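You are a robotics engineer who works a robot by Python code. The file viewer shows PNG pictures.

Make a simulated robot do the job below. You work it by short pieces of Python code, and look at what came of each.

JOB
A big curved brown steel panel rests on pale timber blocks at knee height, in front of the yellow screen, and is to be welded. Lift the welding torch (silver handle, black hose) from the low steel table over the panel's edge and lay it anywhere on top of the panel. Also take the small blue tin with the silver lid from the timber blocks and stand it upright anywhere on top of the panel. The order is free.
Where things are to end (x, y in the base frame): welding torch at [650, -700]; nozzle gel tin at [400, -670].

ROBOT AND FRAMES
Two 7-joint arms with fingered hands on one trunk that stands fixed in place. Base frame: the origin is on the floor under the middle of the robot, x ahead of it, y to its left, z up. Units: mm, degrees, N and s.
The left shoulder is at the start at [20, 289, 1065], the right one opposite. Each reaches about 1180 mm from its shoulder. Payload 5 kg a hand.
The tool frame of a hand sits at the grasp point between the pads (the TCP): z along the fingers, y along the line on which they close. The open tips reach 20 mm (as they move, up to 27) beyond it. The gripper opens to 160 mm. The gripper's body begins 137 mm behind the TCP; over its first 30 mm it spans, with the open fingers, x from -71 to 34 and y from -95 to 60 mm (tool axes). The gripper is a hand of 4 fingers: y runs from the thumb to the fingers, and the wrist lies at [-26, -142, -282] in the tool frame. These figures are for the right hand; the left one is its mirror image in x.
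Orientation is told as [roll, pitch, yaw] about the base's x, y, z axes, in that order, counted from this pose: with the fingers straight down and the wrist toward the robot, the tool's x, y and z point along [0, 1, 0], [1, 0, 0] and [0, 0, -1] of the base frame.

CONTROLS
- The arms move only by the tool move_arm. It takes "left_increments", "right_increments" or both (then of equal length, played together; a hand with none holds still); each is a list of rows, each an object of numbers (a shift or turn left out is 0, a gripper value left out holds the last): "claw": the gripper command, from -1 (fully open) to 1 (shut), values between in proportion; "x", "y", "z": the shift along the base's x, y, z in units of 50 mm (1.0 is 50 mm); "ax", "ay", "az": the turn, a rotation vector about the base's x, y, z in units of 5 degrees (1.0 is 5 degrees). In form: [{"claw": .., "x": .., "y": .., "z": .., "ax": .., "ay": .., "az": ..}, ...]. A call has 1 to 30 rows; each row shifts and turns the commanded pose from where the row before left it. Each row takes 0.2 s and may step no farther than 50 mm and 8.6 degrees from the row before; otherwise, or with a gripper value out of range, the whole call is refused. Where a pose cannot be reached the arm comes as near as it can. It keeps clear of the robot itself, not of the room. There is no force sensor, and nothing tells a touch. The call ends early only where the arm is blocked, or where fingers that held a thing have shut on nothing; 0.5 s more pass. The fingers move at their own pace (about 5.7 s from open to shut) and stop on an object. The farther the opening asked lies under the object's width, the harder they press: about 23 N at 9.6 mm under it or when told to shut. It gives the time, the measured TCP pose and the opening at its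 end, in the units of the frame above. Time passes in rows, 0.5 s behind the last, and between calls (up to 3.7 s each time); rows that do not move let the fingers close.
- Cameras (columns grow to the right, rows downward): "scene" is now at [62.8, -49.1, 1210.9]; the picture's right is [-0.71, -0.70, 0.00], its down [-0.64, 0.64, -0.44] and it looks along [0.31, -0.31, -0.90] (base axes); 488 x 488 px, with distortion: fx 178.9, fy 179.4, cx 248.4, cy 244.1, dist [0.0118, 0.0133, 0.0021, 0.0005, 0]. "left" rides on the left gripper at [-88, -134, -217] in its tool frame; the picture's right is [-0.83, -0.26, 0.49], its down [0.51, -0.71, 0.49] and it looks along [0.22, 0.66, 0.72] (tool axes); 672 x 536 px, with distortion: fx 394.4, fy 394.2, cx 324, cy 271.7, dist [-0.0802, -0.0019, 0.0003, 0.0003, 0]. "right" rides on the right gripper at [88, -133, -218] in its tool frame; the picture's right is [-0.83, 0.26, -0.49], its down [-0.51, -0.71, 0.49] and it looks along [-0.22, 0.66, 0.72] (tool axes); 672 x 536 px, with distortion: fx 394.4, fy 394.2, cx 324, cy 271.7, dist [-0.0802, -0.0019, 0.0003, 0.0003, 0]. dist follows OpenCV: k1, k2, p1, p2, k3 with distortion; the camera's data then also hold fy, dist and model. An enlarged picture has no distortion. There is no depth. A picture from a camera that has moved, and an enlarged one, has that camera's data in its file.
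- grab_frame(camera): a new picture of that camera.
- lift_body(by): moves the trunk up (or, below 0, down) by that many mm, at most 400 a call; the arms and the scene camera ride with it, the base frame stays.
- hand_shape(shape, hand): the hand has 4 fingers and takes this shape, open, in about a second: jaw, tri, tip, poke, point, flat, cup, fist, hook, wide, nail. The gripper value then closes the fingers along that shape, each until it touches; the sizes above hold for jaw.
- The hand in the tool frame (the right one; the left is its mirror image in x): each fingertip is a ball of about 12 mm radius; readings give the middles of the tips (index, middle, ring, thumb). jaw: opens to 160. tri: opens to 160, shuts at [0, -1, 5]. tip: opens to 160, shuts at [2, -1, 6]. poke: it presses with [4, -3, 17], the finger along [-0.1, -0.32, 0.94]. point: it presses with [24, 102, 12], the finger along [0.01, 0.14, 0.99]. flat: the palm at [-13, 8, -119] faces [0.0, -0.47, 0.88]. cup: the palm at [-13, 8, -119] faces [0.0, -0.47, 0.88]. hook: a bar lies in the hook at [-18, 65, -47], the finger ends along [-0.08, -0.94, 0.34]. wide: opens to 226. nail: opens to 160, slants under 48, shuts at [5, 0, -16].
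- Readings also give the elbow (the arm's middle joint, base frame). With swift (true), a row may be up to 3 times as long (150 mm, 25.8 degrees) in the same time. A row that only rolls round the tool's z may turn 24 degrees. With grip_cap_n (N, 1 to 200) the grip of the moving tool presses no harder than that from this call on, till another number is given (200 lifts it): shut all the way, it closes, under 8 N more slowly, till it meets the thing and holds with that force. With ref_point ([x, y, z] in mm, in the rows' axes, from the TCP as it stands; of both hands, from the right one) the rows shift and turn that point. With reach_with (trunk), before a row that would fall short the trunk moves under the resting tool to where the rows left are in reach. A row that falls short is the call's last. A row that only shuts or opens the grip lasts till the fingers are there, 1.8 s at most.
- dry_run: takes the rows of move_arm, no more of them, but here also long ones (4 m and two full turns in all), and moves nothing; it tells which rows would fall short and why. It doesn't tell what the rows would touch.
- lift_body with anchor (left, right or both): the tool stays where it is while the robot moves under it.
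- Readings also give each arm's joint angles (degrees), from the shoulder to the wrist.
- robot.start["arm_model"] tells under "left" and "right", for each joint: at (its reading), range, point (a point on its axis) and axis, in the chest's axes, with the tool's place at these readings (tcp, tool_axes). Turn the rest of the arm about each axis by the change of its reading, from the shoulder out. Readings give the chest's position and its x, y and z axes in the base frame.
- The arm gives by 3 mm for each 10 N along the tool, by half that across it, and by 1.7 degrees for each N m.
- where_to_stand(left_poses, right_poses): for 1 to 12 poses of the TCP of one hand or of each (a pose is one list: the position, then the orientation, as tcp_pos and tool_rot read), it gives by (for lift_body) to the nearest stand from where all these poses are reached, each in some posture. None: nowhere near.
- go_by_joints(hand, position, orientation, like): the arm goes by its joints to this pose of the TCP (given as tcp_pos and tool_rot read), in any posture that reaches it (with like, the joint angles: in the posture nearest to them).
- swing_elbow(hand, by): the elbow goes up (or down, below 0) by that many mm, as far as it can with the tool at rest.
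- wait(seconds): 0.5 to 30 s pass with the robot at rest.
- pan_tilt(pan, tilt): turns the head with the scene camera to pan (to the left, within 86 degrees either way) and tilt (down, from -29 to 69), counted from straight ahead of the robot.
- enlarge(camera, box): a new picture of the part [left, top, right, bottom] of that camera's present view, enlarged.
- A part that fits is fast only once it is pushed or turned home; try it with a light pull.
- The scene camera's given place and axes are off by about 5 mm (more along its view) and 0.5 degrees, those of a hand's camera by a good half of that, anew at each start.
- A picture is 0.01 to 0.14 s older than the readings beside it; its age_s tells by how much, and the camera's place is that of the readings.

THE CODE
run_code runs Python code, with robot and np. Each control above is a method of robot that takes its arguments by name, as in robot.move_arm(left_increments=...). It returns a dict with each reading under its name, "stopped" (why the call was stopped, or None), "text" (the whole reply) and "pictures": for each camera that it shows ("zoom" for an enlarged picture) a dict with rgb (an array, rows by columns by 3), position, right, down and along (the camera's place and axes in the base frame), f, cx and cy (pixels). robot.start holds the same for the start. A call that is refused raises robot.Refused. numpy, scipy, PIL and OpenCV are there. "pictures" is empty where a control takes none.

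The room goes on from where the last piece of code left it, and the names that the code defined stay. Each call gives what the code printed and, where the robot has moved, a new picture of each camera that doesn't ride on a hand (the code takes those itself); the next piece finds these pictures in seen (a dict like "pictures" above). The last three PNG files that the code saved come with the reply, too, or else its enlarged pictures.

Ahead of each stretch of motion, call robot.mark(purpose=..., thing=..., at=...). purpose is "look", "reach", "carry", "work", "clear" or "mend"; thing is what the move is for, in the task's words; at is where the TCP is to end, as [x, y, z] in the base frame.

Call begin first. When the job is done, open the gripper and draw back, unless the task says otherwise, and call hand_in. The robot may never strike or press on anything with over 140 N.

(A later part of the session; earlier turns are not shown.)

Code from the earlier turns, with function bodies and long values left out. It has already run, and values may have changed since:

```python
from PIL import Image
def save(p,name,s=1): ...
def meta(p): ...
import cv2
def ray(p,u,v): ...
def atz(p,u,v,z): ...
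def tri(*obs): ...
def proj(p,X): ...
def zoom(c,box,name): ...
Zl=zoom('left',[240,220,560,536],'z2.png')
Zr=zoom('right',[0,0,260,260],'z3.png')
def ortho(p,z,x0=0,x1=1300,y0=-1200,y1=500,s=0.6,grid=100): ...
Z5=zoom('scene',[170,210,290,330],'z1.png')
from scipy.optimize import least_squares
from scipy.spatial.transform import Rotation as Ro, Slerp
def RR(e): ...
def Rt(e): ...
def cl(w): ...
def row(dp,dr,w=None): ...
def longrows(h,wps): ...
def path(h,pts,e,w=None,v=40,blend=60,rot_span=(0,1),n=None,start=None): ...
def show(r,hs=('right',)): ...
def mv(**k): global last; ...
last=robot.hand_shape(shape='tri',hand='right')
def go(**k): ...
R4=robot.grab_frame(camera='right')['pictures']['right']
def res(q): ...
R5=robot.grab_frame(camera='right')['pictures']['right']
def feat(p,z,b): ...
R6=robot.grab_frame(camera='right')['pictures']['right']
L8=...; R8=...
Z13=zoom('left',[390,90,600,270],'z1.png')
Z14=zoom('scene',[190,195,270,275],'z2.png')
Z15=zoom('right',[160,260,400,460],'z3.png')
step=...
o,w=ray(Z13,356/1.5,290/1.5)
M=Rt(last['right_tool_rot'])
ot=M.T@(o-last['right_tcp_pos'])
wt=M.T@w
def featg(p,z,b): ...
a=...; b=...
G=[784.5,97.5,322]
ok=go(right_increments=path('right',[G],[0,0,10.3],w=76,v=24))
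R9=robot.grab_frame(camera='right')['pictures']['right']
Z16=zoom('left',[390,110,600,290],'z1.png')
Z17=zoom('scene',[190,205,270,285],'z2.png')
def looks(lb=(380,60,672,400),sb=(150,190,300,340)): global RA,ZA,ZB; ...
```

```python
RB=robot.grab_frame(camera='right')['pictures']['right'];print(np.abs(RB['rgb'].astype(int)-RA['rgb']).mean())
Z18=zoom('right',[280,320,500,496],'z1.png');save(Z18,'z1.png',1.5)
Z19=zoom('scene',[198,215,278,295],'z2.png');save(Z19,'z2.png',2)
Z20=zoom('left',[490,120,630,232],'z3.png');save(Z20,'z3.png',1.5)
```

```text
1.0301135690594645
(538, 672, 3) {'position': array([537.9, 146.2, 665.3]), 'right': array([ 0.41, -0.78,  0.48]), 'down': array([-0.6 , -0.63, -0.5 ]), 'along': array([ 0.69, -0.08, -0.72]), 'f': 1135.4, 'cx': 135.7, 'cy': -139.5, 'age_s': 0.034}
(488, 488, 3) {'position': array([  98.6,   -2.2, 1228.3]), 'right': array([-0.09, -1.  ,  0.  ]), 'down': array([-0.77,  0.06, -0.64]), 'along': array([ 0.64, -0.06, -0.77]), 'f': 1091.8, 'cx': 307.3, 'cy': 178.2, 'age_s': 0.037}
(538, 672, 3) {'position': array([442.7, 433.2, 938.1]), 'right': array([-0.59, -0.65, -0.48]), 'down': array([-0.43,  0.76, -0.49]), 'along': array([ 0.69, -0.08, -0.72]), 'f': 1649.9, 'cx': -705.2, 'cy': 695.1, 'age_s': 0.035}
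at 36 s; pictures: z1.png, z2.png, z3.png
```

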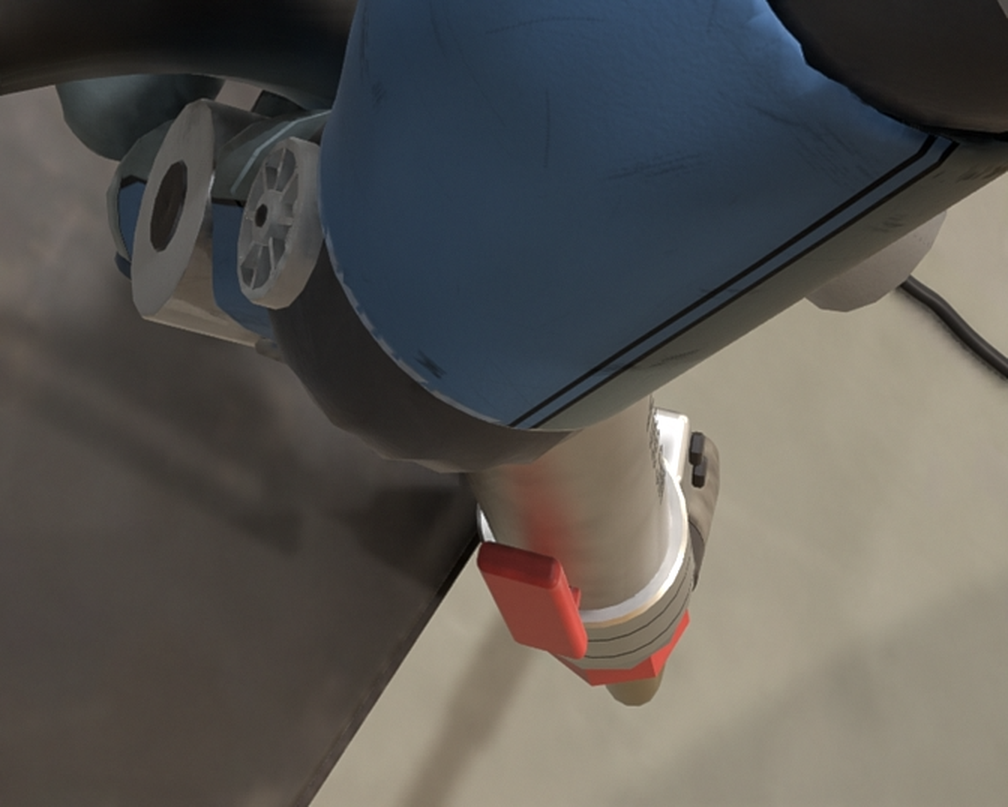

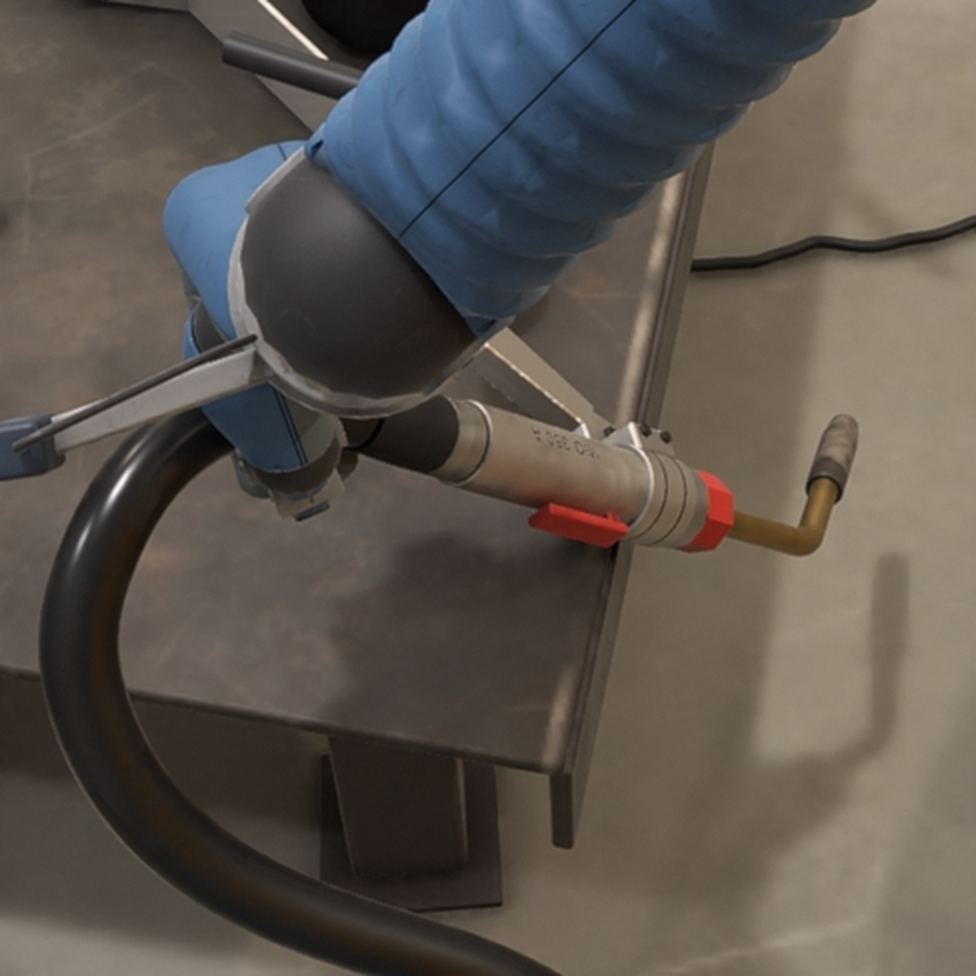

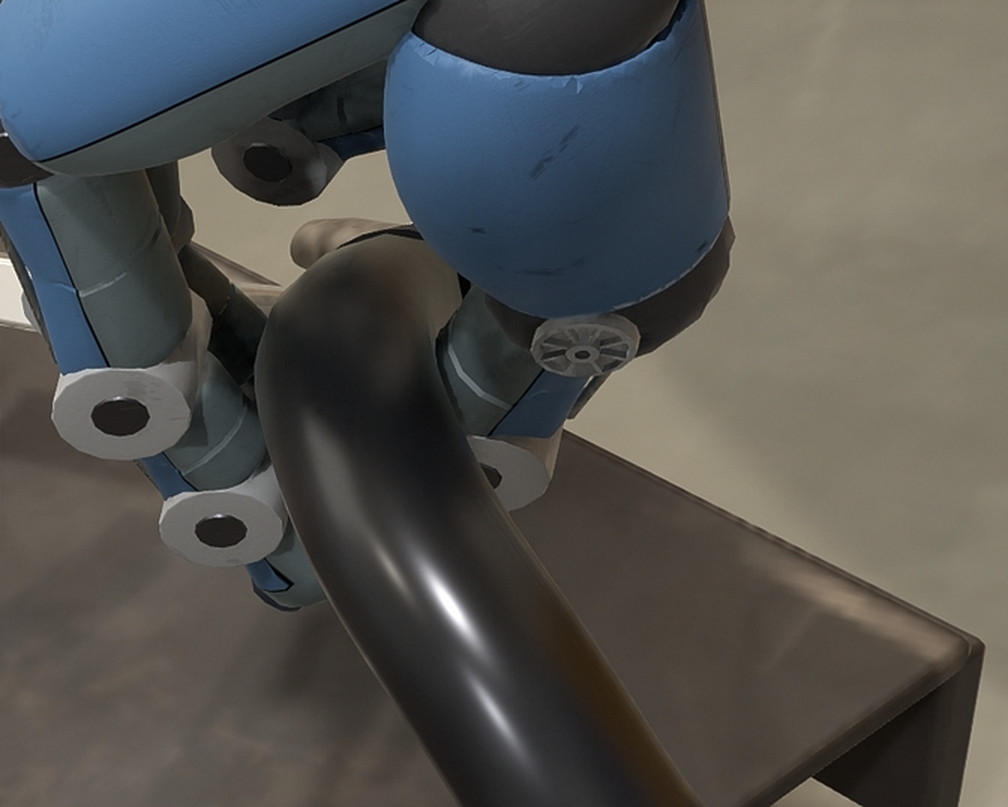

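```python
b1=tri((Zl,315,260),(Z5,551/2,278/2),(Z14,587/2,597/2),(Zr,219,247));b2=tri((Zl,330,249),(Z5,572/2,275/2),(Z14,618/2,592/2),(Zr,239,255));print(b1,b2)
MW=dict(tip=(976.5,-247,305),bend=(838,-166,322),neck=(817,-76,326),step=(781,116,327),sleeve=(768,180,329),tr=(758.5,66.5,329),tf=(770,8,329),A=(785.4,84.4,350),M=(795.6,41.5,348),b1=b1[0],b2=b2[0],k1=(919,83,326),k2=(881,83,328.4))
def fit(obs,x0=None):
    c=np.array(MW['step'],float)
    def f(q):
        out=[]
        for p,n,u,v in obs:
            X=Ro.from_rotvec(q[:3]).apply(np.array(MW[n])-c)+q[3:];o,w=ray(p,u,v);d=X-o;out+=list(d-w*(d@w))
        return out
    s=least_squares(f,x0 if x0 is not None else [0.5,0,0,700,0,400],loss='soft_l1',f_scale=2)
    R=Ro.from_rotvec(s.x[:3]);F=lambda X:R.apply(np.array(X,float)-c)+s.x[3:]
    print('res',np.linalg.norm(np.reshape(s.fun,(-1,3)),axis=1),'euler',R.as_euler('xyz',degrees=True))
    for n in MW: print(n,F(MW[n]))
    return F,R
obs=[(Z19,n,u/2,v/2) for n,u,v in [('tip',843,420),('bend',808,543),('neck',722,520),('step',468,444),('tr',540,514),('tf',618,536),('A',538,436),('M',593,451),('b1',646,429),('b2',665,436)]]+[(Z18,n,u/1.5,v/1.5) for n,u,v in [('tr',520,563),('tf',555,648),('b1',697,448),('b2',699,473),('bend',635,686)]]+[(Z20,'tip',300/1.5,245/1.5)]
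F1,RT1=fit(obs)
for s_ in (20,45,70): print(s_,F1(np.array(MW['neck'])+s_*np.array([-.184,.983,0])))
```

```text
(array([828. ,  -2.9, 350.6]), [2.2, 2.6, 1.8, 4.2]) (array([831.1, -19.4, 350.1]), [2.3, 1.9, 1.3, 2.8])
res [4.32 3.74 2.74 6.59 1.08 1.76 1.35 0.85 2.91 3.82 3.37 2.38 1.65 2.04 2.76 6.97] euler [44.57  0.07  2.39]
tip [ 930.29 -218.64  142.81]
bend [ 790.08 -178.68  211.93]
neck [ 766.62 -118.3   277.97]
step [725.13  16.15 413.48]
sleeve [710.35  59.76 459.83]
tr [704.14 -21.42 380.19]
tf [717.32 -62.58 339.12]
A [731.13 -22.28 407.68]
M [742.5  -50.99 376.13]
b1 [776.24 -83.06 346.79]
b2 [779.8  -94.33 334.85]
k1 [863.93  -0.88 389.44]
k2 [826.04  -4.15 391.2 ]
20 [ 762.37 -104.46  291.78]
45 [757.07 -87.16 309.03]
70 [751.76 -69.86 326.28]
at 36 s; pictures: none, as the robot has not moved
```

```python
def tool(X,pos,rot): return (Rt(rot).T@(np.array(X)-pos)).round(1)
p9,e9=np.array([785.7,96.1,320.6]),[0,.1,10.2]
p8,e8=np.array([785.4,101,406]),[.1,-.1,9.7]
for n,ob in dict(step=[(Z16,(415+504)/3,(494+532)/3),(R9,(497+443)/3,(455+537)/3)],sleeve=[(Z16,(352+430)/3,(622+660)/3),(R9,(354+309)/3,(378+452)/3),(Z17,229/2,600/2)],pip=[(Z16,322/1.5,472/1.5),(R9,513/1.5,362/1.5)],dip=[(Z16,375/1.5,526/1.5),(R9,469/1.5,432/1.5)],tip_ip=[(Z16,563/1.5,518/1.5),(R9,462/1.5,587/1.5)],tmcp=[(Z16,583/1.5,461/1.5),(R9,504/1.5,579/1.5)]).items():
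    X,e=tri(*ob);print(n,X,e,tool(X,p9,e9))
for n,ob in dict(step=[(Z15,(492+397)/3,(382+570)/3),(Z13,(419+512)/3,(598+638)/3)],pip=[(Z13,202/1.5,419/1.5),(R8,535/1.5,321/1.5)],dip=[(Z13,243/1.5,482/1.5),(R8,490/1.5,379/1.5)],tip_ip=[(Z13,591/1.5,490/1.5),(R8,443/1.5,654/1.5)],tmcp=[(Z13,570/1.5,402/1.5),(R8,497/1.5,613/1.5)]).items():
    X,e=tri(*ob);print(n,X,e,tool(X,p8,e8))
def onx(p,u,v,x,pos,rot):
    o,w=ray(p,u,v);M=Rt(rot);ot=M.T@(o-pos);wt=M.T@w;return (ot+wt*(x-ot[0])/wt[0]).round(1)
pc,ec=np.array(last['right_tcp_pos']),last['right_tool_rot']
for n,u,v,x in [('pip',120,415,31),('dip',220,530,29),('ip',485,477,17),('mcp',582,355,20),('ringdip',266,161,-33)]: print(n,onx(Z20,u/1.5,v/1.5,x,pc,ec))
def crop(p,b,s): return np.array(Image.fromarray(p['rgb']).crop(b).resize((500,400),Image.LANCZOS))
Image.fromarray(np.vstack([np.hstack([crop(Zl,(200,190,425,370),0),crop(Zr,(140,160,340,320),0)]),np.hstack([crop(Z14,(200,250,375,390),0),crop(Z13,(220,190,420,350),0)])])).save('c.png')
```

```text
step [778.2 118.8 340.5] [1.2, 1.2] [ 23.7  -3.4 -19.9]
sleeve [767.7 181.5 341.3] [1.3, 1.7, 3.0] [ 87.2  -2.6 -20.7]
pip [824.6 138.8 369.5] [0.4, 0.4] [ 35.1  45.8 -49. ]
dip [812.6 132.7 330. ] [0.3, 0.3] [31.3 32.9 -9.5]
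tip_ip [741.6 104.6 341.7] [0.2, 0.2] [ 16.2 -41.9 -21. ]
tmcp [721.8 110.8 396.8] [0.4, 0.4] [ 25.8 -60.4 -76.1]
step [781.4 114.9 324.7] [0.5, 0.5] [14.2 -1.7 81.3]
pip [853.4 143.9 458. ] [1.8, 1.8] [ 30.9  74.3 -51.8]
dip [849.5 141.  416.1] [1.1, 1.1] [28.6 69.9 -9.9]
tip_ip [721.4 100.  420.4] [0.3, 0.3] [  9.8 -63.2 -14.5]
tmcp [714.1 111.  482.1] [0.2, 0.2] [ 22.  -68.5 -76.2]
pip [ 31.   34.8 -48.6]
dip [ 29.   18.5 -11.8]
ip [ 17.  -30.4 -25.4]
mcp [ 20.  -48.8 -67.2]
ringdip [-33.   29.4 -58.3]
at 36 s; pictures: c.png
```

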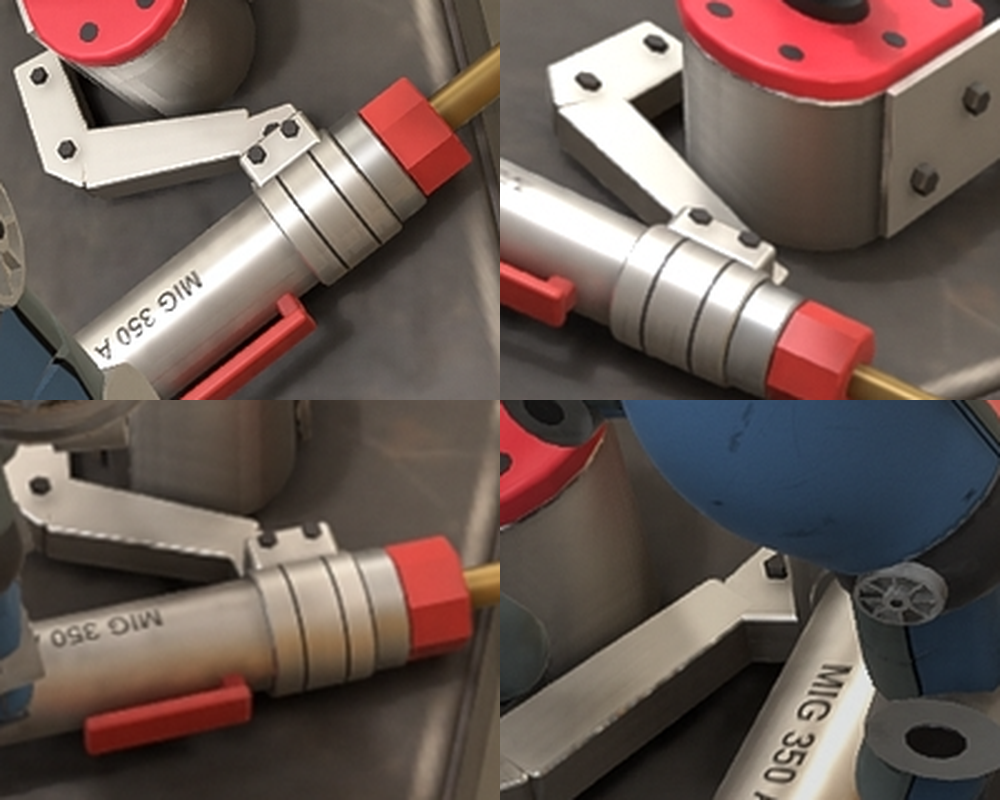

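```python
E=np.array([755,-63,298.])
def arc(t):
    ph=np.radians(47.75+(11.3-47.75)*t);rho=243.6+(277-243.6)*t;d=np.radians(23.95+(20-23.95)*t)
    return E+rho*np.array([-np.sin(d)*np.cos(ph),np.cos(d)*np.cos(ph),np.sin(ph)])-[0,0,30]
print(arc(0),arc(.7),arc(1))
robot.mark(purpose='mend',thing='welding torch',at=[float(x) for x in arc(1).round()])
go(right_increments=path('right',[arc(t) for t in (.175,.35,.525,.7)],[0,0,20],v=22,blend=15))
looks(lb=(420,120,672,340),sb=(180,205,280,305))
```

```text
[688.51  86.69 448.32] [665.69 167.43 369.03] [662.1  192.25 322.28]
t 38.5 stopped None chest [6.9, 3.9, 1065.9]
right [667.1, 164.1, 369.4] [-0.1, 0.3, 19.3] 0.1 [[15.3, 4.3, 5.4], [-15.6, 3.8, 4.0], [-44.6, -7.6, -104.2], [0.0, -9.7, 2.3]] [80.3, -12.9, 37.4, 65.8, 42.3, 35.1, -71.8] [441.0, -169.4, 969.9]
["right joints allow a turn about the tool's z of: [50.0, -70.0]"]
at 38 s; pictures: scene, r.png, z1.png, z2.png
```

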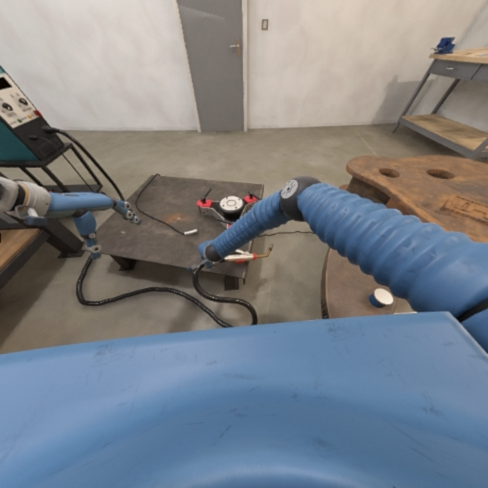

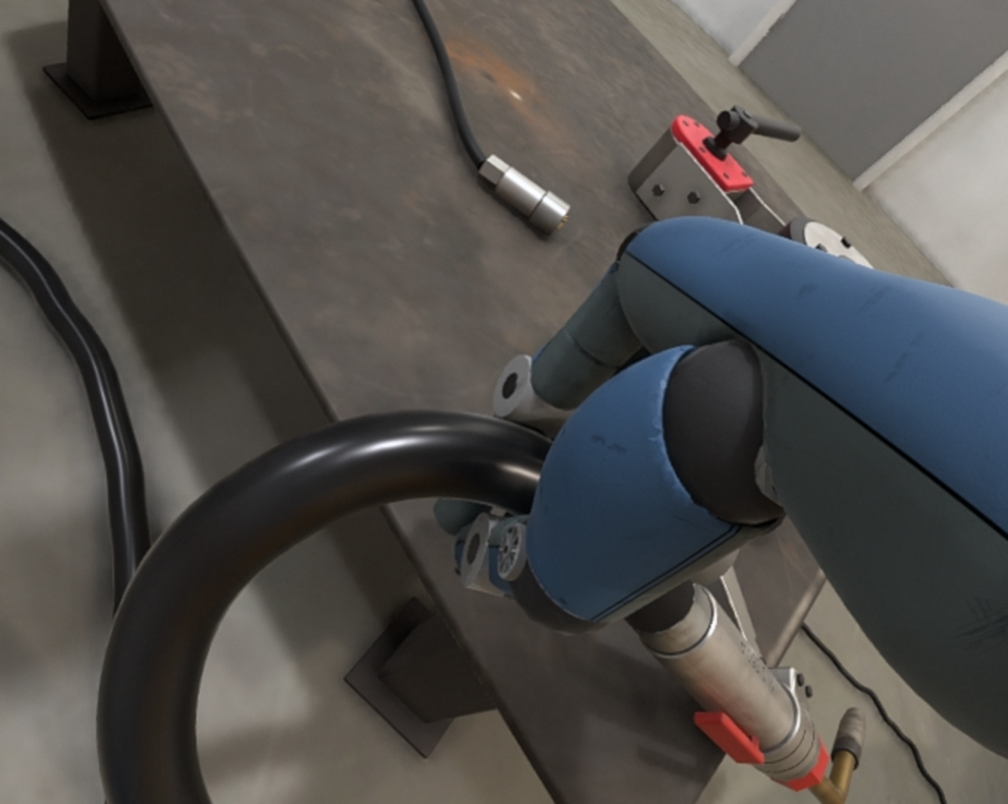

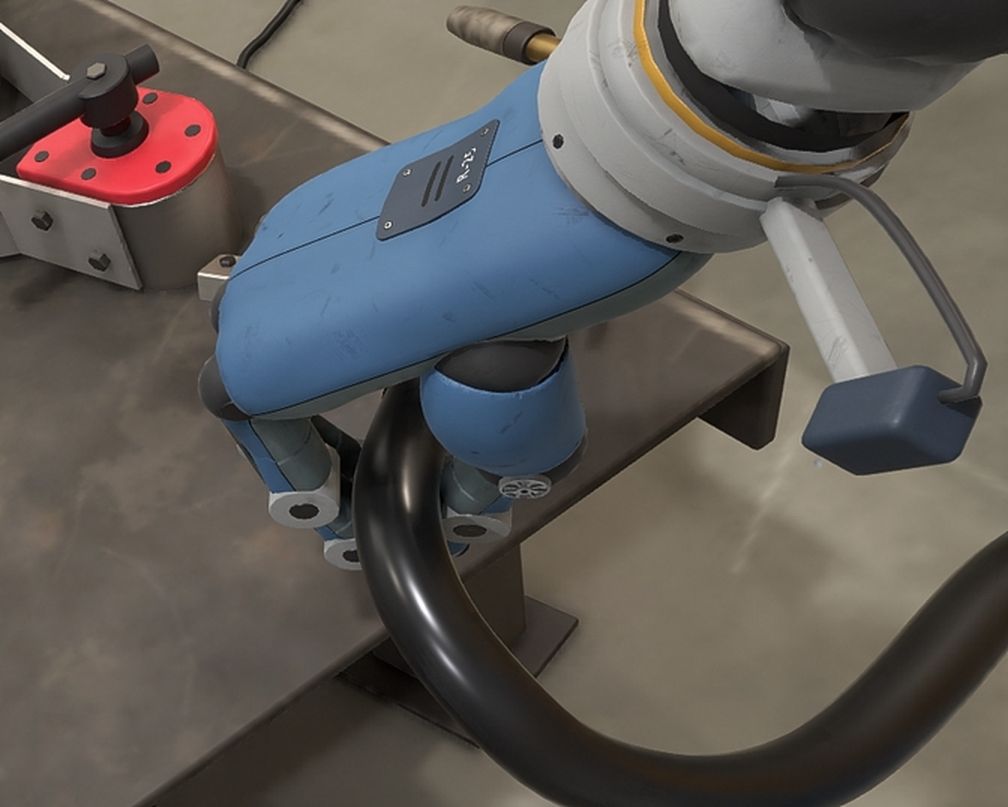

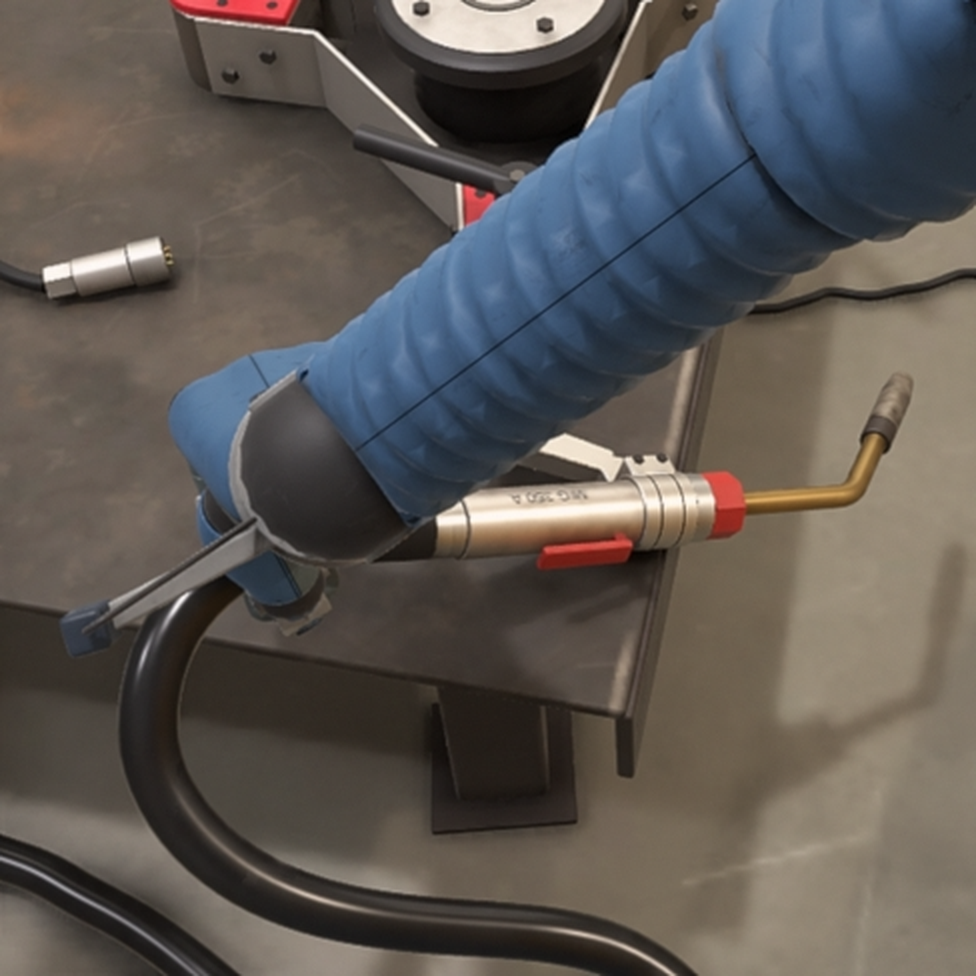

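```python
obs=[(ZB,n,u/2,v/2) for n,u,v in [('tip',902,378),('bend',853,493),('neck',742,503),('step',464,526),('tr',543,558),('tf',628,549),('A',516,498),('M',583,495),('b1',638,458),('b2',662,458)]]+[(RA,n,u/1.5,v/1.5) for n,u,v in [('tr',709,717),('tf',752,759),('b1',801,678),('b2',809,691),('tip',855,712),('step',686,622)]]+[(ZA,'tip',452/1.5,20/1.5),(ZA,'k1',227/1.5,261/1.5)]
F2,RT2=fit(obs)
for s_ in (20,45,70): print(s_,F2(np.array(MW['neck'])+s_*np.array([-.184,.983,0])))
# slip of the tin in the fingers, for the record
def sh(a,b,box):
    A=a['rgb'][box[1]:box[3],box[0]:box[2]].astype('f4');B=b['rgb'][box[1]:box[3],box[0]:box[2]].astype('f4')
    f=lambda I:((I[...,2]-I[...,0])/(I.sum(2)+1)>.08)
    return [(f(I).sum(),np.argwhere(f(I)).mean(0)) for I in (A,B)]
print(sh(R4,R5,(240,340,275,390)),sh(R5,R6,(240,340,275,390)))
```

```text
res [ 1.35  2.77  0.56  4.96  1.11  1.92  1.02  2.01  2.29  2.4   2.42  0.66  1.92  2.06  4.18 10.75  3.9   3.94] euler [17.06  5.84  5.31]
tip [ 921.36 -253.48  220.16]
bend [ 781.52 -193.71  274.06]
neck [ 755.93 -110.86  306.27]
step [709.13  68.84 366.93]
sleeve [692.74 128.18 388.83]
tr [689.99  18.95 356.67]
tf [704.82 -35.84 338.42]
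A [718.19  32.57 379.13]
M [730.57  -6.88 363.67]
b1 [765.59 -47.03 349.88]
b2 [769.56 -62.35 344.28]
k1 [847.64  50.32 342.31]
k2 [810.29  46.14 348.45]
20 [751.13 -92.43 312.38]
45 [745.13 -69.39 320.02]
70 [739.14 -46.35 327.66]
[(np.int64(962), array([24.44, 24.79])), (np.int64(1049), array([24.64, 23.93]))] [(np.int64(1049), array([24.64, 23.93])), (np.int64(1009), array([24.49, 24.32]))]
at 38 s; pictures: none, as the robot has not moved
```

```python
robot.mark(purpose='mend',thing='welding torch',at=[665,185,321])
go(right_increments=path('right',[[665,185,321]],[0,0,22],n=5)+[{'claw':cl(48)}])
looks(lb=(420,120,672,340),sb=(180,205,280,305))
```

```text
t 41.8 stopped None chest [8.0, 4.3, 1064.1]
right [663.9, 187.7, 321.7] [-0.3, 0.0, 22.2] 47.2 [[15.4, 34.2, 6.1], [-15.0, 36.0, 7.3], [-45.3, -11.1, -85.4], [0.1, -38.2, 4.2]] [72.1, -14.9, 38.9, 55.0, 41.1, 32.3, -78.9] [417.7, -151.4, 908.0]
["right joints allow a turn about the tool's z of: [40.0, -60.0]"]
at 42 s; pictures: scene, r.png, z1.png, z2.png
```

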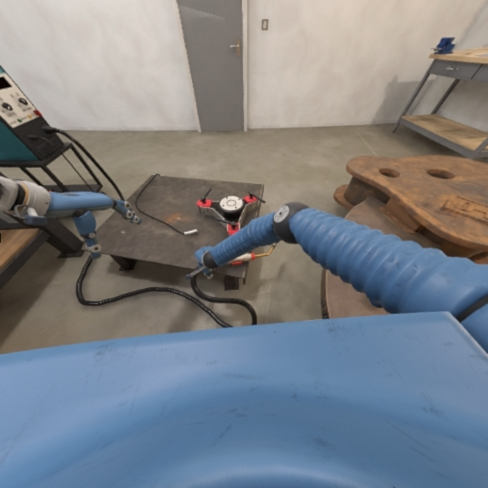

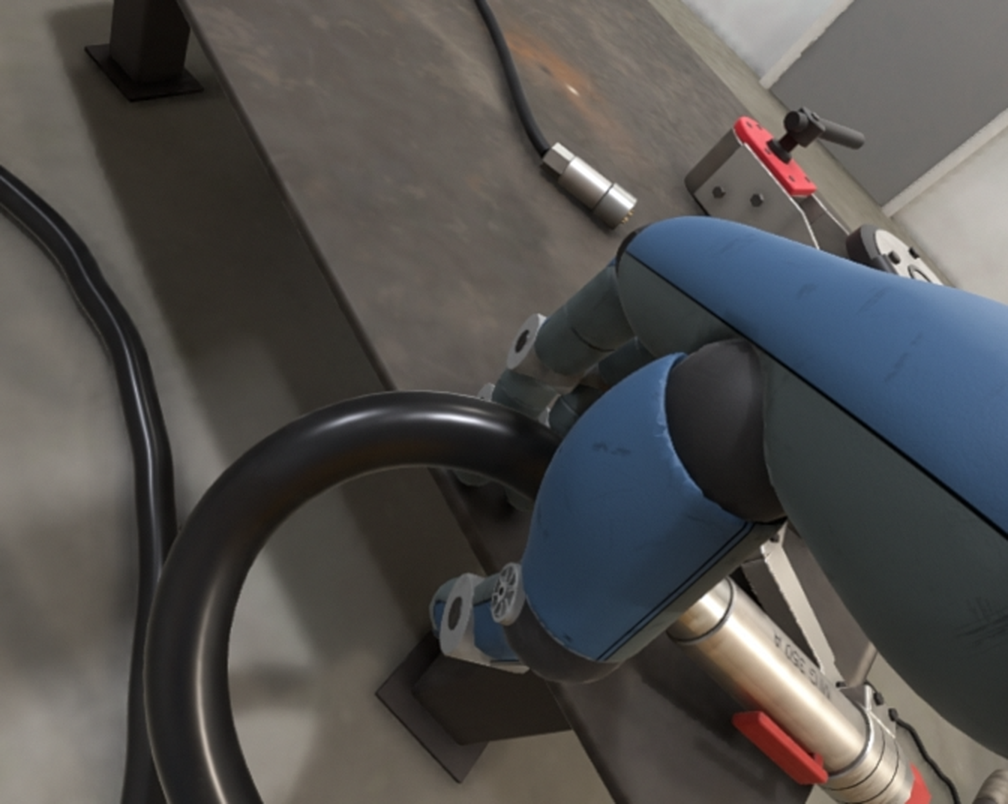

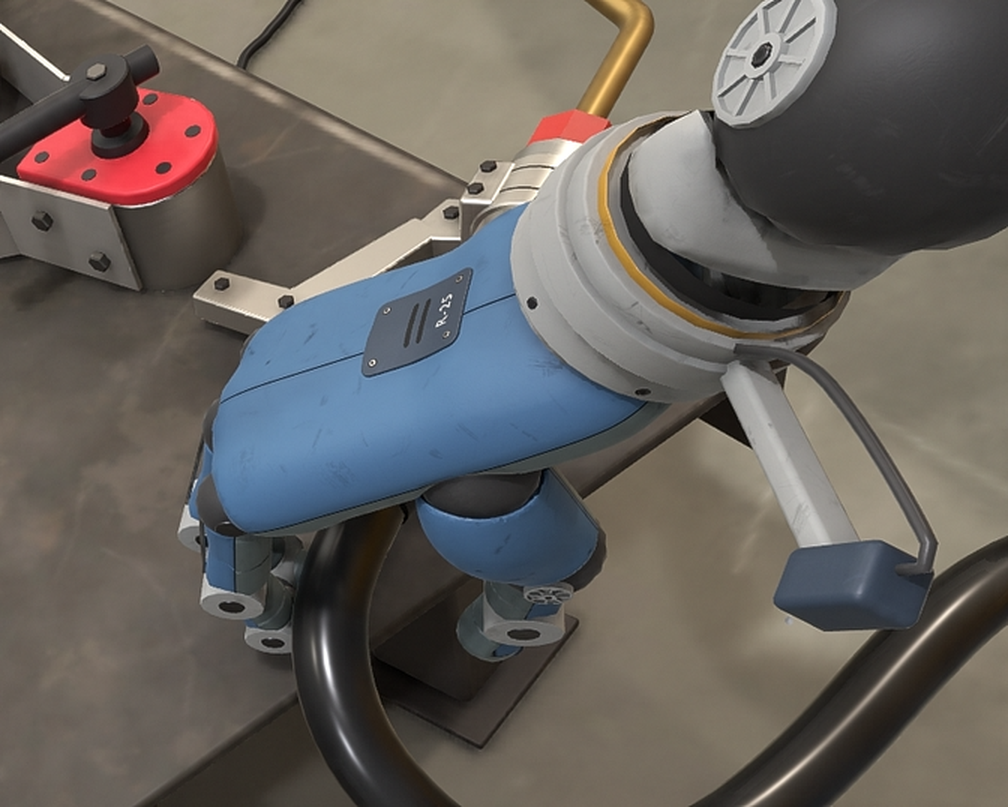

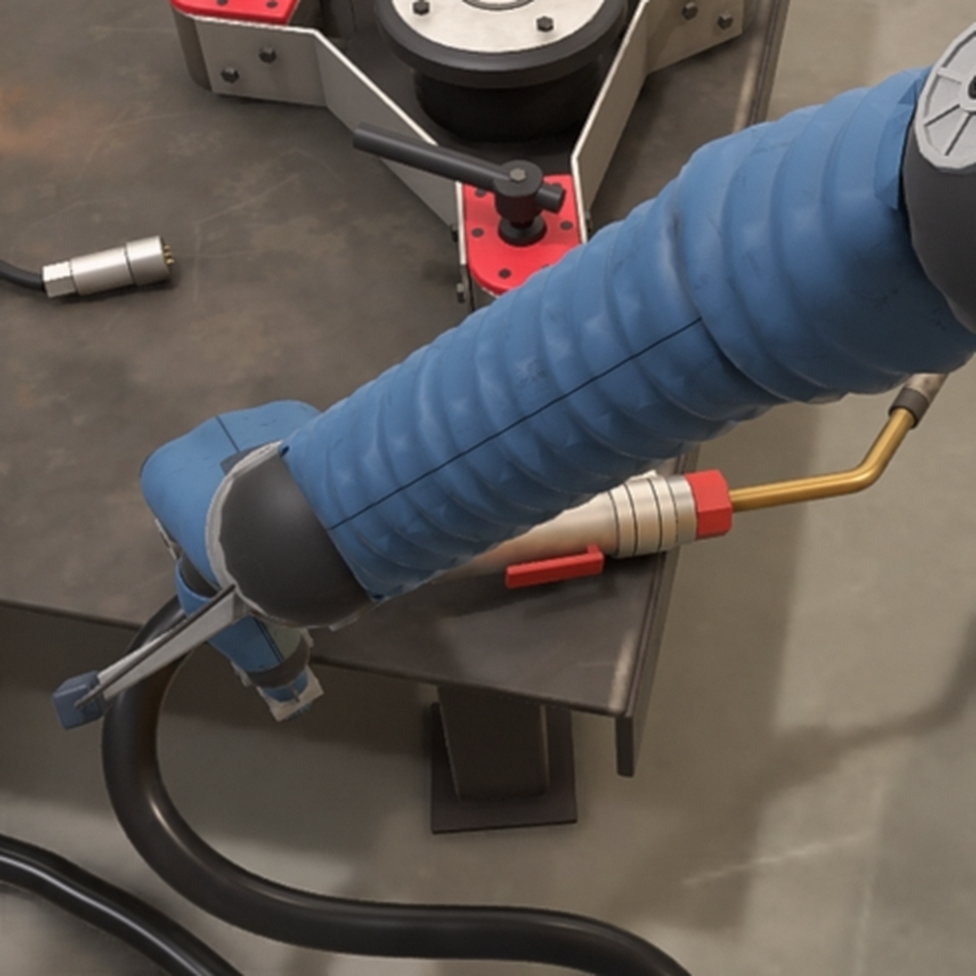

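```python
obs=[(ZB,n,u/2,v/2) for n,u,v in [('bend',866,481),('neck',729,500),('tr',509,577),('tf',601,562)]]+[(RA,n,u/1.5,v/1.5) for n,u,v in [('tr',747,716),('tf',816,779),('b1',879,699),('b2',893,714),('A',779,641),('M',825,686),('step',709,613)]]+[(ZA,n,u/1.5,v/1.5) for n,u,v in [('k1',222,284),('k2',286,301),('b1',475,188),('b2',488,166),('bend',640,17)]]
F3,RT3=fit(obs)
for s_ in (20,45,60,70): print(s_,F3(np.array(MW['neck'])+s_*np.array([-.184,.983,0])))
pc,ec=np.array(last['right_tcp_pos']),last['right_tool_rot']
print('hose at index',onx(RA,505/1.5,447/1.5,15,pc,ec),onx(ZA,338/1.5,580/1.5,15,pc,ec))
print('edge',[atz(ZA,u/1.5,v/1.5,299) for u,v in [(240,70),(466,183)]],[atz(RA,u/1.5,v/1.5,299) for u,v in [(877,655),(803,803)]],[atz(Zl,u,v,297) for u,v in [(428,235),(460,360)]])
```

```text
res [3.34 1.93 1.22 1.37 0.45 1.12 0.54 1.3  1.46 1.29 6.51 3.01 1.4  4.08 3.79 1.23] euler [ 4.41  3.78 -0.52]
tip [ 903.52 -272.05  272.57]
bend [ 767.58 -191.35  304.83]
neck [ 748.16 -101.74  317.09]
step [715.03  89.92 335.18]
sleeve [703.09 153.69 342.94]
tr [692.    40.62 334.86]
tf [702.65 -17.8  329.62]
A [720.46  56.6  355.35]
M [729.9   13.89 349.4 ]
b1 [761.77 -30.87 346.45]
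b2 [764.6  -47.31 344.48]
k1 [852.19  55.84 322.56]
k2 [814.43  56.   327.45]
20 [744.77 -82.11 318.84]
45 [740.52 -57.57 321.03]
60 [737.98 -42.84 322.34]
70 [736.28 -33.03 323.22]
hose at index [ 15.   28.9 -22.1] [ 15.   18.  -51.4]
edge [array([ 967.03, -111.27,  299.  ]), array([789.02, -66.23, 299.  ])] [array([858.74, -84.72, 299.  ]), array([711.71, -45.51, 299.  ])] [array([823.72, -95.34, 297.  ]), array([720.38, -68.2 , 297.  ])]
at 42 s; pictures: none, as the robot has not moved
```

```python
robot.mark(purpose='mend',thing='welding torch',at=[741,-42,318])
a=path('right',[[672,191,322]],[0,0,22],w=90,n=6)
b=path('right',[[676,190,405],[741,-42,405],[741,-42,375]],[0,0,10],w=90,v=38,blend=35,start=([672,191,322],[0,0,22]))
go(right_increments=a+b)
looks(lb=(440,70,640,230),sb=(190,205,290,305))
```

```text
t 47.5 stopped None chest [8.8, 2.8, 1063.6]
right [740.8, -44.7, 374.6] [0.1, -0.4, 10.2] 89.3 [[15.2, 57.2, 5.4], [-15.1, 58.4, 5.5], [-43.8, -10.8, -85.3], [-1.1, -59.0, 3.7]] [82.2, 7.5, 40.1, 73.5, 32.5, 33.7, -69.4] [459.6, -325.9, 979.9]
["right joints allow a turn about the tool's z of: [80.0, -80.0]"]
at 48 s; pictures: scene, r.png, z1.png, z2.png
```

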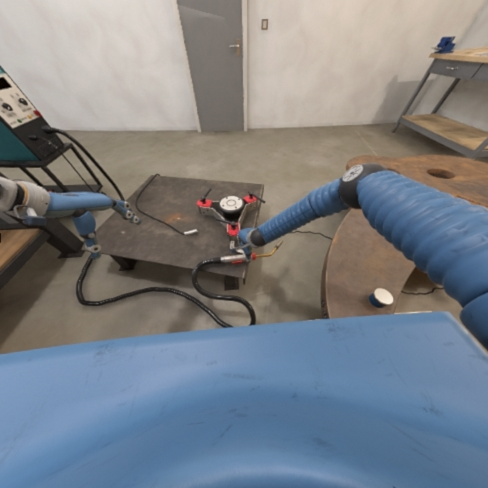

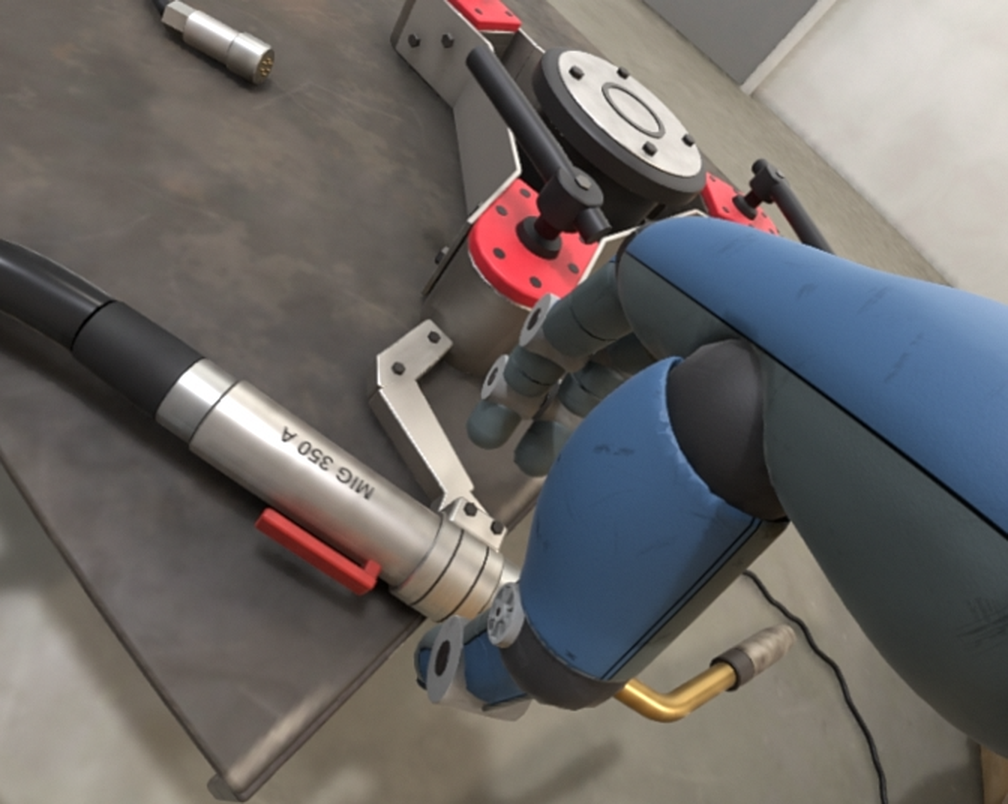

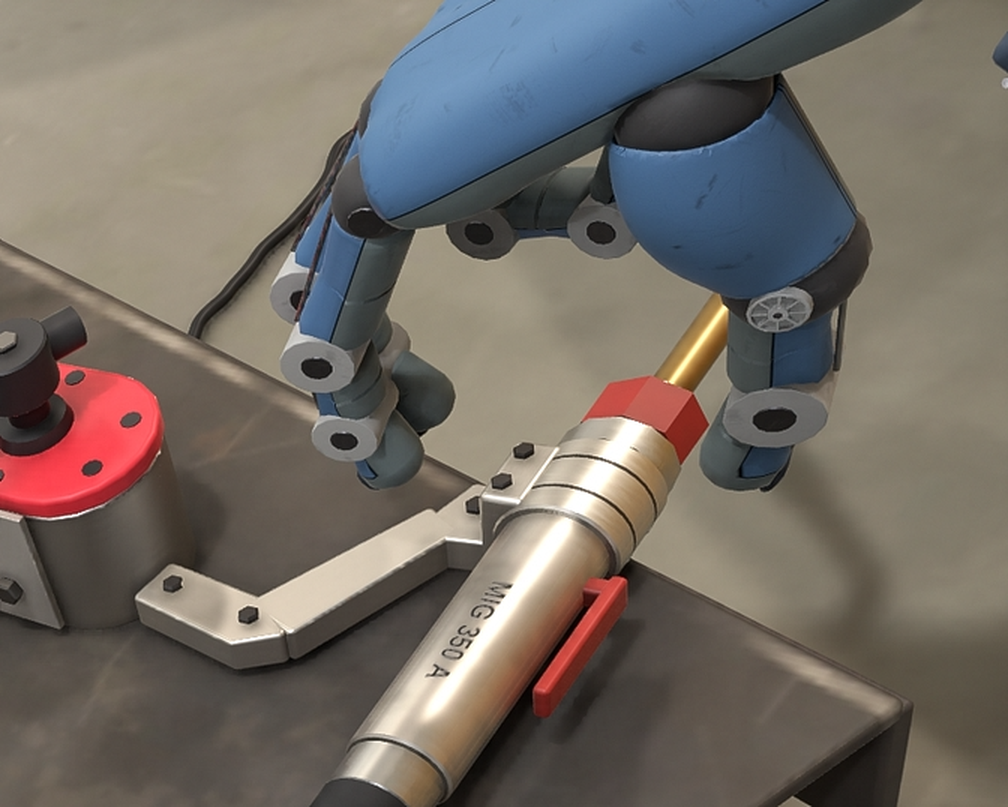

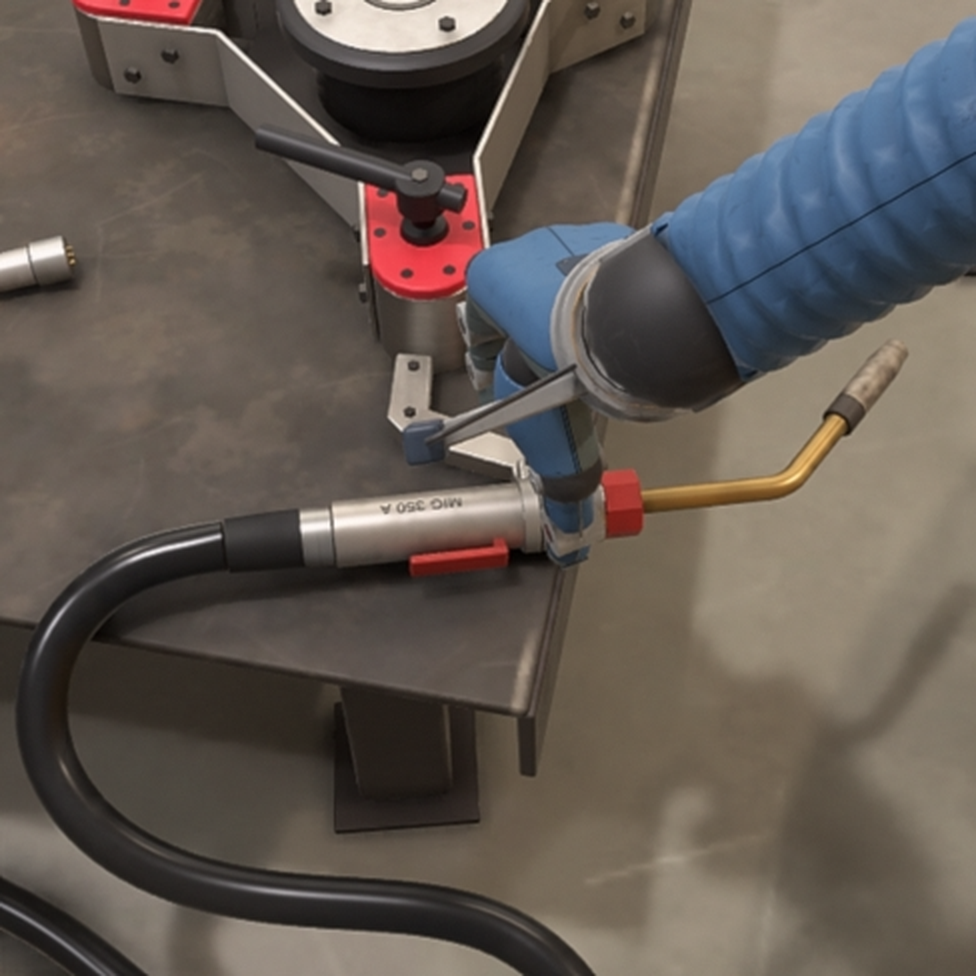

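```python
RA4,ZA4,ZB4=RA,ZA,ZB
Z21=zoom('right',[200,290,370,426],'z1.png');save(Z21,'z1.png',1.5)
Z22=zoom('left',[490,125,602,215],'z2.png');save(Z22,'z2.png',1.5)
```

```text
(538, 672, 3) {'position': array([590.9,  18.2, 591.5]), 'right': array([ 0.4 , -0.78,  0.49]), 'down': array([-0.61, -0.62, -0.5 ]), 'along': array([ 0.69, -0.1 , -0.72]), 'f': 1520.8, 'cx': 490.3, 'cy': -70.6, 'age_s': 0.031}
(538, 672, 3) {'position': array([442.8, 433.1, 938.2]), 'right': array([-0.59, -0.65, -0.48]), 'down': array([-0.43,  0.76, -0.49]), 'along': array([ 0.69, -0.08, -0.72]), 'f': 2098.2, 'cx': -897.9, 'cy': 836.9, 'age_s': 0.032}
at 48 s; pictures: z1.png, z2.png
```

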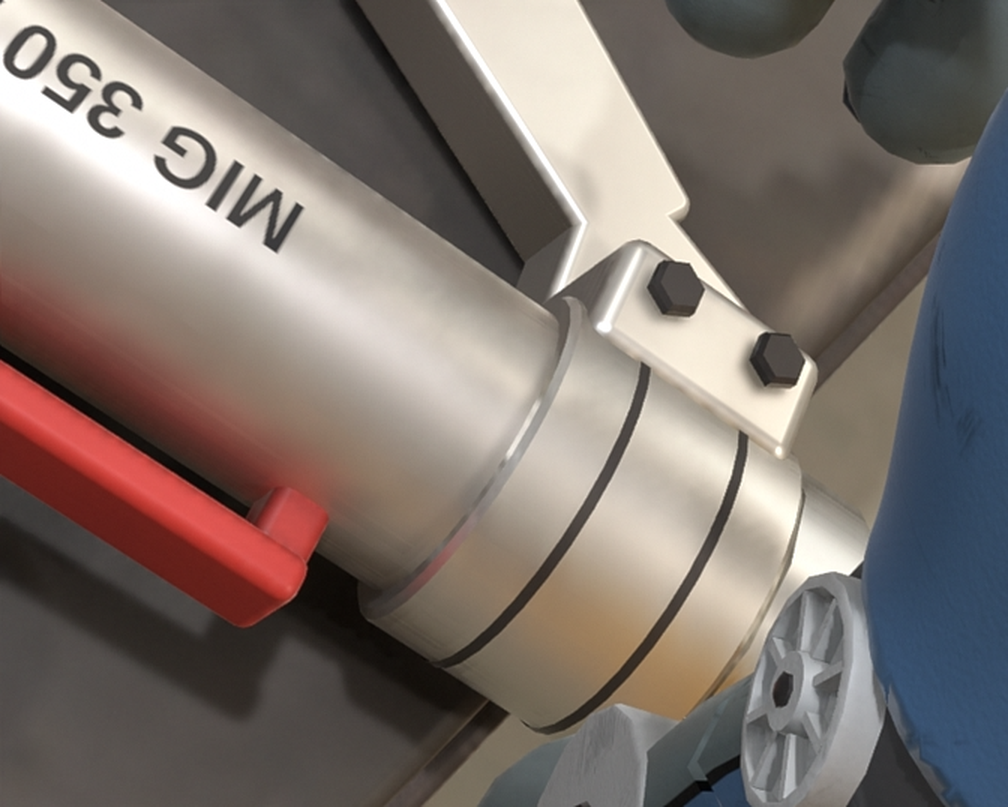

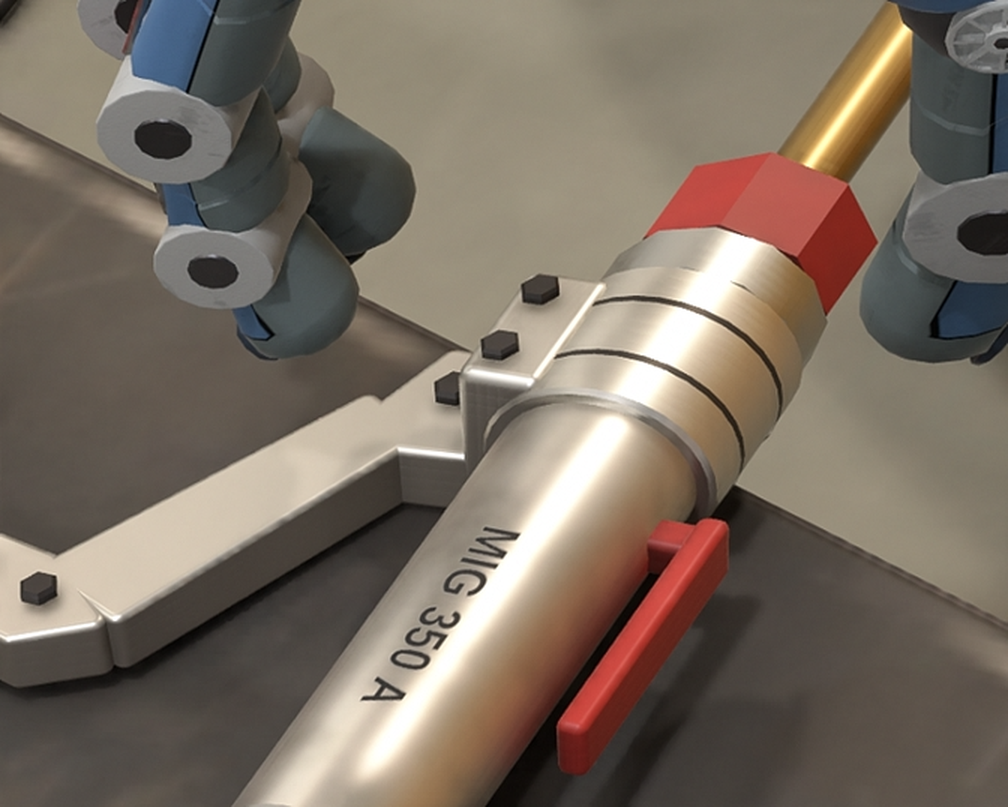

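```python
def t2(a,b,A=Z21,B=Z22): return tri((A,a[0]/1.5,a[1]/1.5),(B,b[0]/1.5,b[1]/1.5))
Q=dict(b1=t2((678,286),(500,343)),b2=t2((779,356),(540,286)),ear_in_rear=t2((604,328),(533,381)),ear_out_rear=t2((639,243),(464,374)),ear_in_front=t2((781,453),(602,286)),crotch=t2((584,222),(398,450)),crotch_bot=t2((524,264),(402,504)),armout=t2((689,207),(372,396)),tf=t2((304,570),(722,521)),M=t2((270,207),(497,540)),
 ringrear=t2(((572+364)/2,(297+612)/2),((484+712)/2,(438+505)/2)),
 step=t2(((241+190)/2,(379+447)/2),((349+453)/2,(745+790)/2),RA4,ZA4),k1=t2((434,337),(173,582),RA4,ZA4),k2=t2((398,368),(249,613),RA4,ZA4),A=t2((289,435),(438,672),RA4,ZA4),
 bend=tri((RA4,668/1.5,711/1.5),(ZB4,788/2,486/2)),tip=tri((RA4,788/1.5,636/1.5),(ZB4,898/2,346/2)),corner=t2((241,795),(912,704),RA4,ZA4))
O=Q['ringrear'][0];av=Q['step'][0]-O;print(np.linalg.norm(av),np.degrees(np.arctan2(-av[0],av[1])));av[2]=0;av/=np.linalg.norm(av);nv=np.array([av[1],-av[0],0])
for k,(X,e) in Q.items(): print(k,X,e,'s,n:',round((X-O)@av+78,1),round((X-O)@nv,1))
X=atz(Z22,450/1.5,352/1.5,Q['crotch'][0][2]);print('plate front out',X,(X-O)@av+78,(X-O)@nv)
for b in [(800,930,130,280),(760,830,100,200)]:
  for B_ in (L8,R8):
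    sc=[]
    for z in range(285,320):
        a=featg(RA4,z,b);c=featg(B_,z,b);sc.append((round(float((a*c).sum()/np.sqrt((a*a).sum()*(c*c).sum())),2),z))
    print(b,sorted(sc)[::-1][:3])
pc,ec=np.array(last['right_tcp_pos']),last['right_tool_rot']
print('ring joints',onx(ZA4,478/1.5,233/1.5,-33,pc,ec),onx(ZA4,601/1.5,232/1.5,-33,pc,ec))
for i,(a,b) in enumerate([((489,428),(392,460)),((537,454),(425,398))]): print(t2(a,b,RA4,ZA4),pc+Rt(ec)@np.array(last['right_fingertips'][i]))
print('edge',[atz(Z22,u/1.5,v/1.5,297) for u,v in [(360,297),(740,487),(1000,612)]])
```

```text
120.59257854445273 5.976531024903485
b1 [764.5 -37.6 343. ] [1.3, 1.3] s,n: 67.9 23.8
b2 [765.8 -54.4 342.8] [1.3, 1.3] s,n: 51.0 23.3
ear_in_rear [754.5 -32.7 339.5] [1.3, 1.3] s,n: 73.8 14.3
ear_out_rear [768.7 -30.8 339.1] [1.4, 1.4] s,n: 74.2 28.7
ear_in_front [757.4 -62.6 337.1] [1.4, 1.4] s,n: 43.7 14.1
crotch [784.  -27.1 312.9] [1.7, 1.7] s,n: 76.3 44.3
crotch_bot [783.5 -25.7 295.6] [1.4, 1.4] s,n: 77.7 43.9
armout [797.8 -39.5 313.1] [1.7, 1.7] s,n: 62.5 56.7
tf [708.1 -18.7 328.1] [2.1, 2.1] s,n: 92.5 -30.4
M [735.6  11.6 344.5] [1.4, 1.4] s,n: 119.8 0.2
ringrear [739.8 -30.  318.4] [1.1, 1.1] s,n: 78.0 0.0
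step [727.3  89.4 329.8] [0.6, 0.6] s,n: 198.1 -0.0
k1 [869.1  36.1 321.1] [1.2, 1.2] s,n: 130.3 135.5
k2 [828.4  39.9 321.5] [1.0, 1.0] s,n: 138.3 95.4
A [733.   54.9 345.1] [1.0, 1.0] s,n: 163.1 2.1
bend [ 754.2 -204.6  317.3] [1.0, 1.0] s,n: -97.2 -3.9
tip [ 868.  -300.8  313.9] [0.0, 0.0] s,n: -204.7 99.3
corner [612.5 -27.1 286.8] [1.1, 1.1] s,n: 94.1 -126.3
plate front out [787.67 -54.97 312.9 ] 48.17792524535662 45.01033723825968
(800, 930, 130, 280) [(0.59, 298), (0.58, 297), (0.57, 299)]
(800, 930, 130, 280) [(0.59, 299), (0.58, 300), (0.58, 298)]
(760, 830, 100, 200) [(0.09, 313), (0.09, 312), (0.08, 315)]
(760, 830, 100, 200) [(0.05, 307), (0.05, 306), (0.05, 305)]
ring joints [-33.   41.2 -56.5] [-33.    0.2 -57.3]
(array([796.7, -19.1, 364. ]), [1.8, 1.8]) [794.44 -19.6  369.63]
(array([799.9, -47.5, 368.5]), [1.4, 1.4]) [800.99 -49.2  369.48]
edge [array([824.6 , -76.81, 297.  ]), array([720.89, -50.56, 297.  ]), array([661.27, -36.48, 297.  ])]
at 48 s; pictures: none, as the robot has not moved
```

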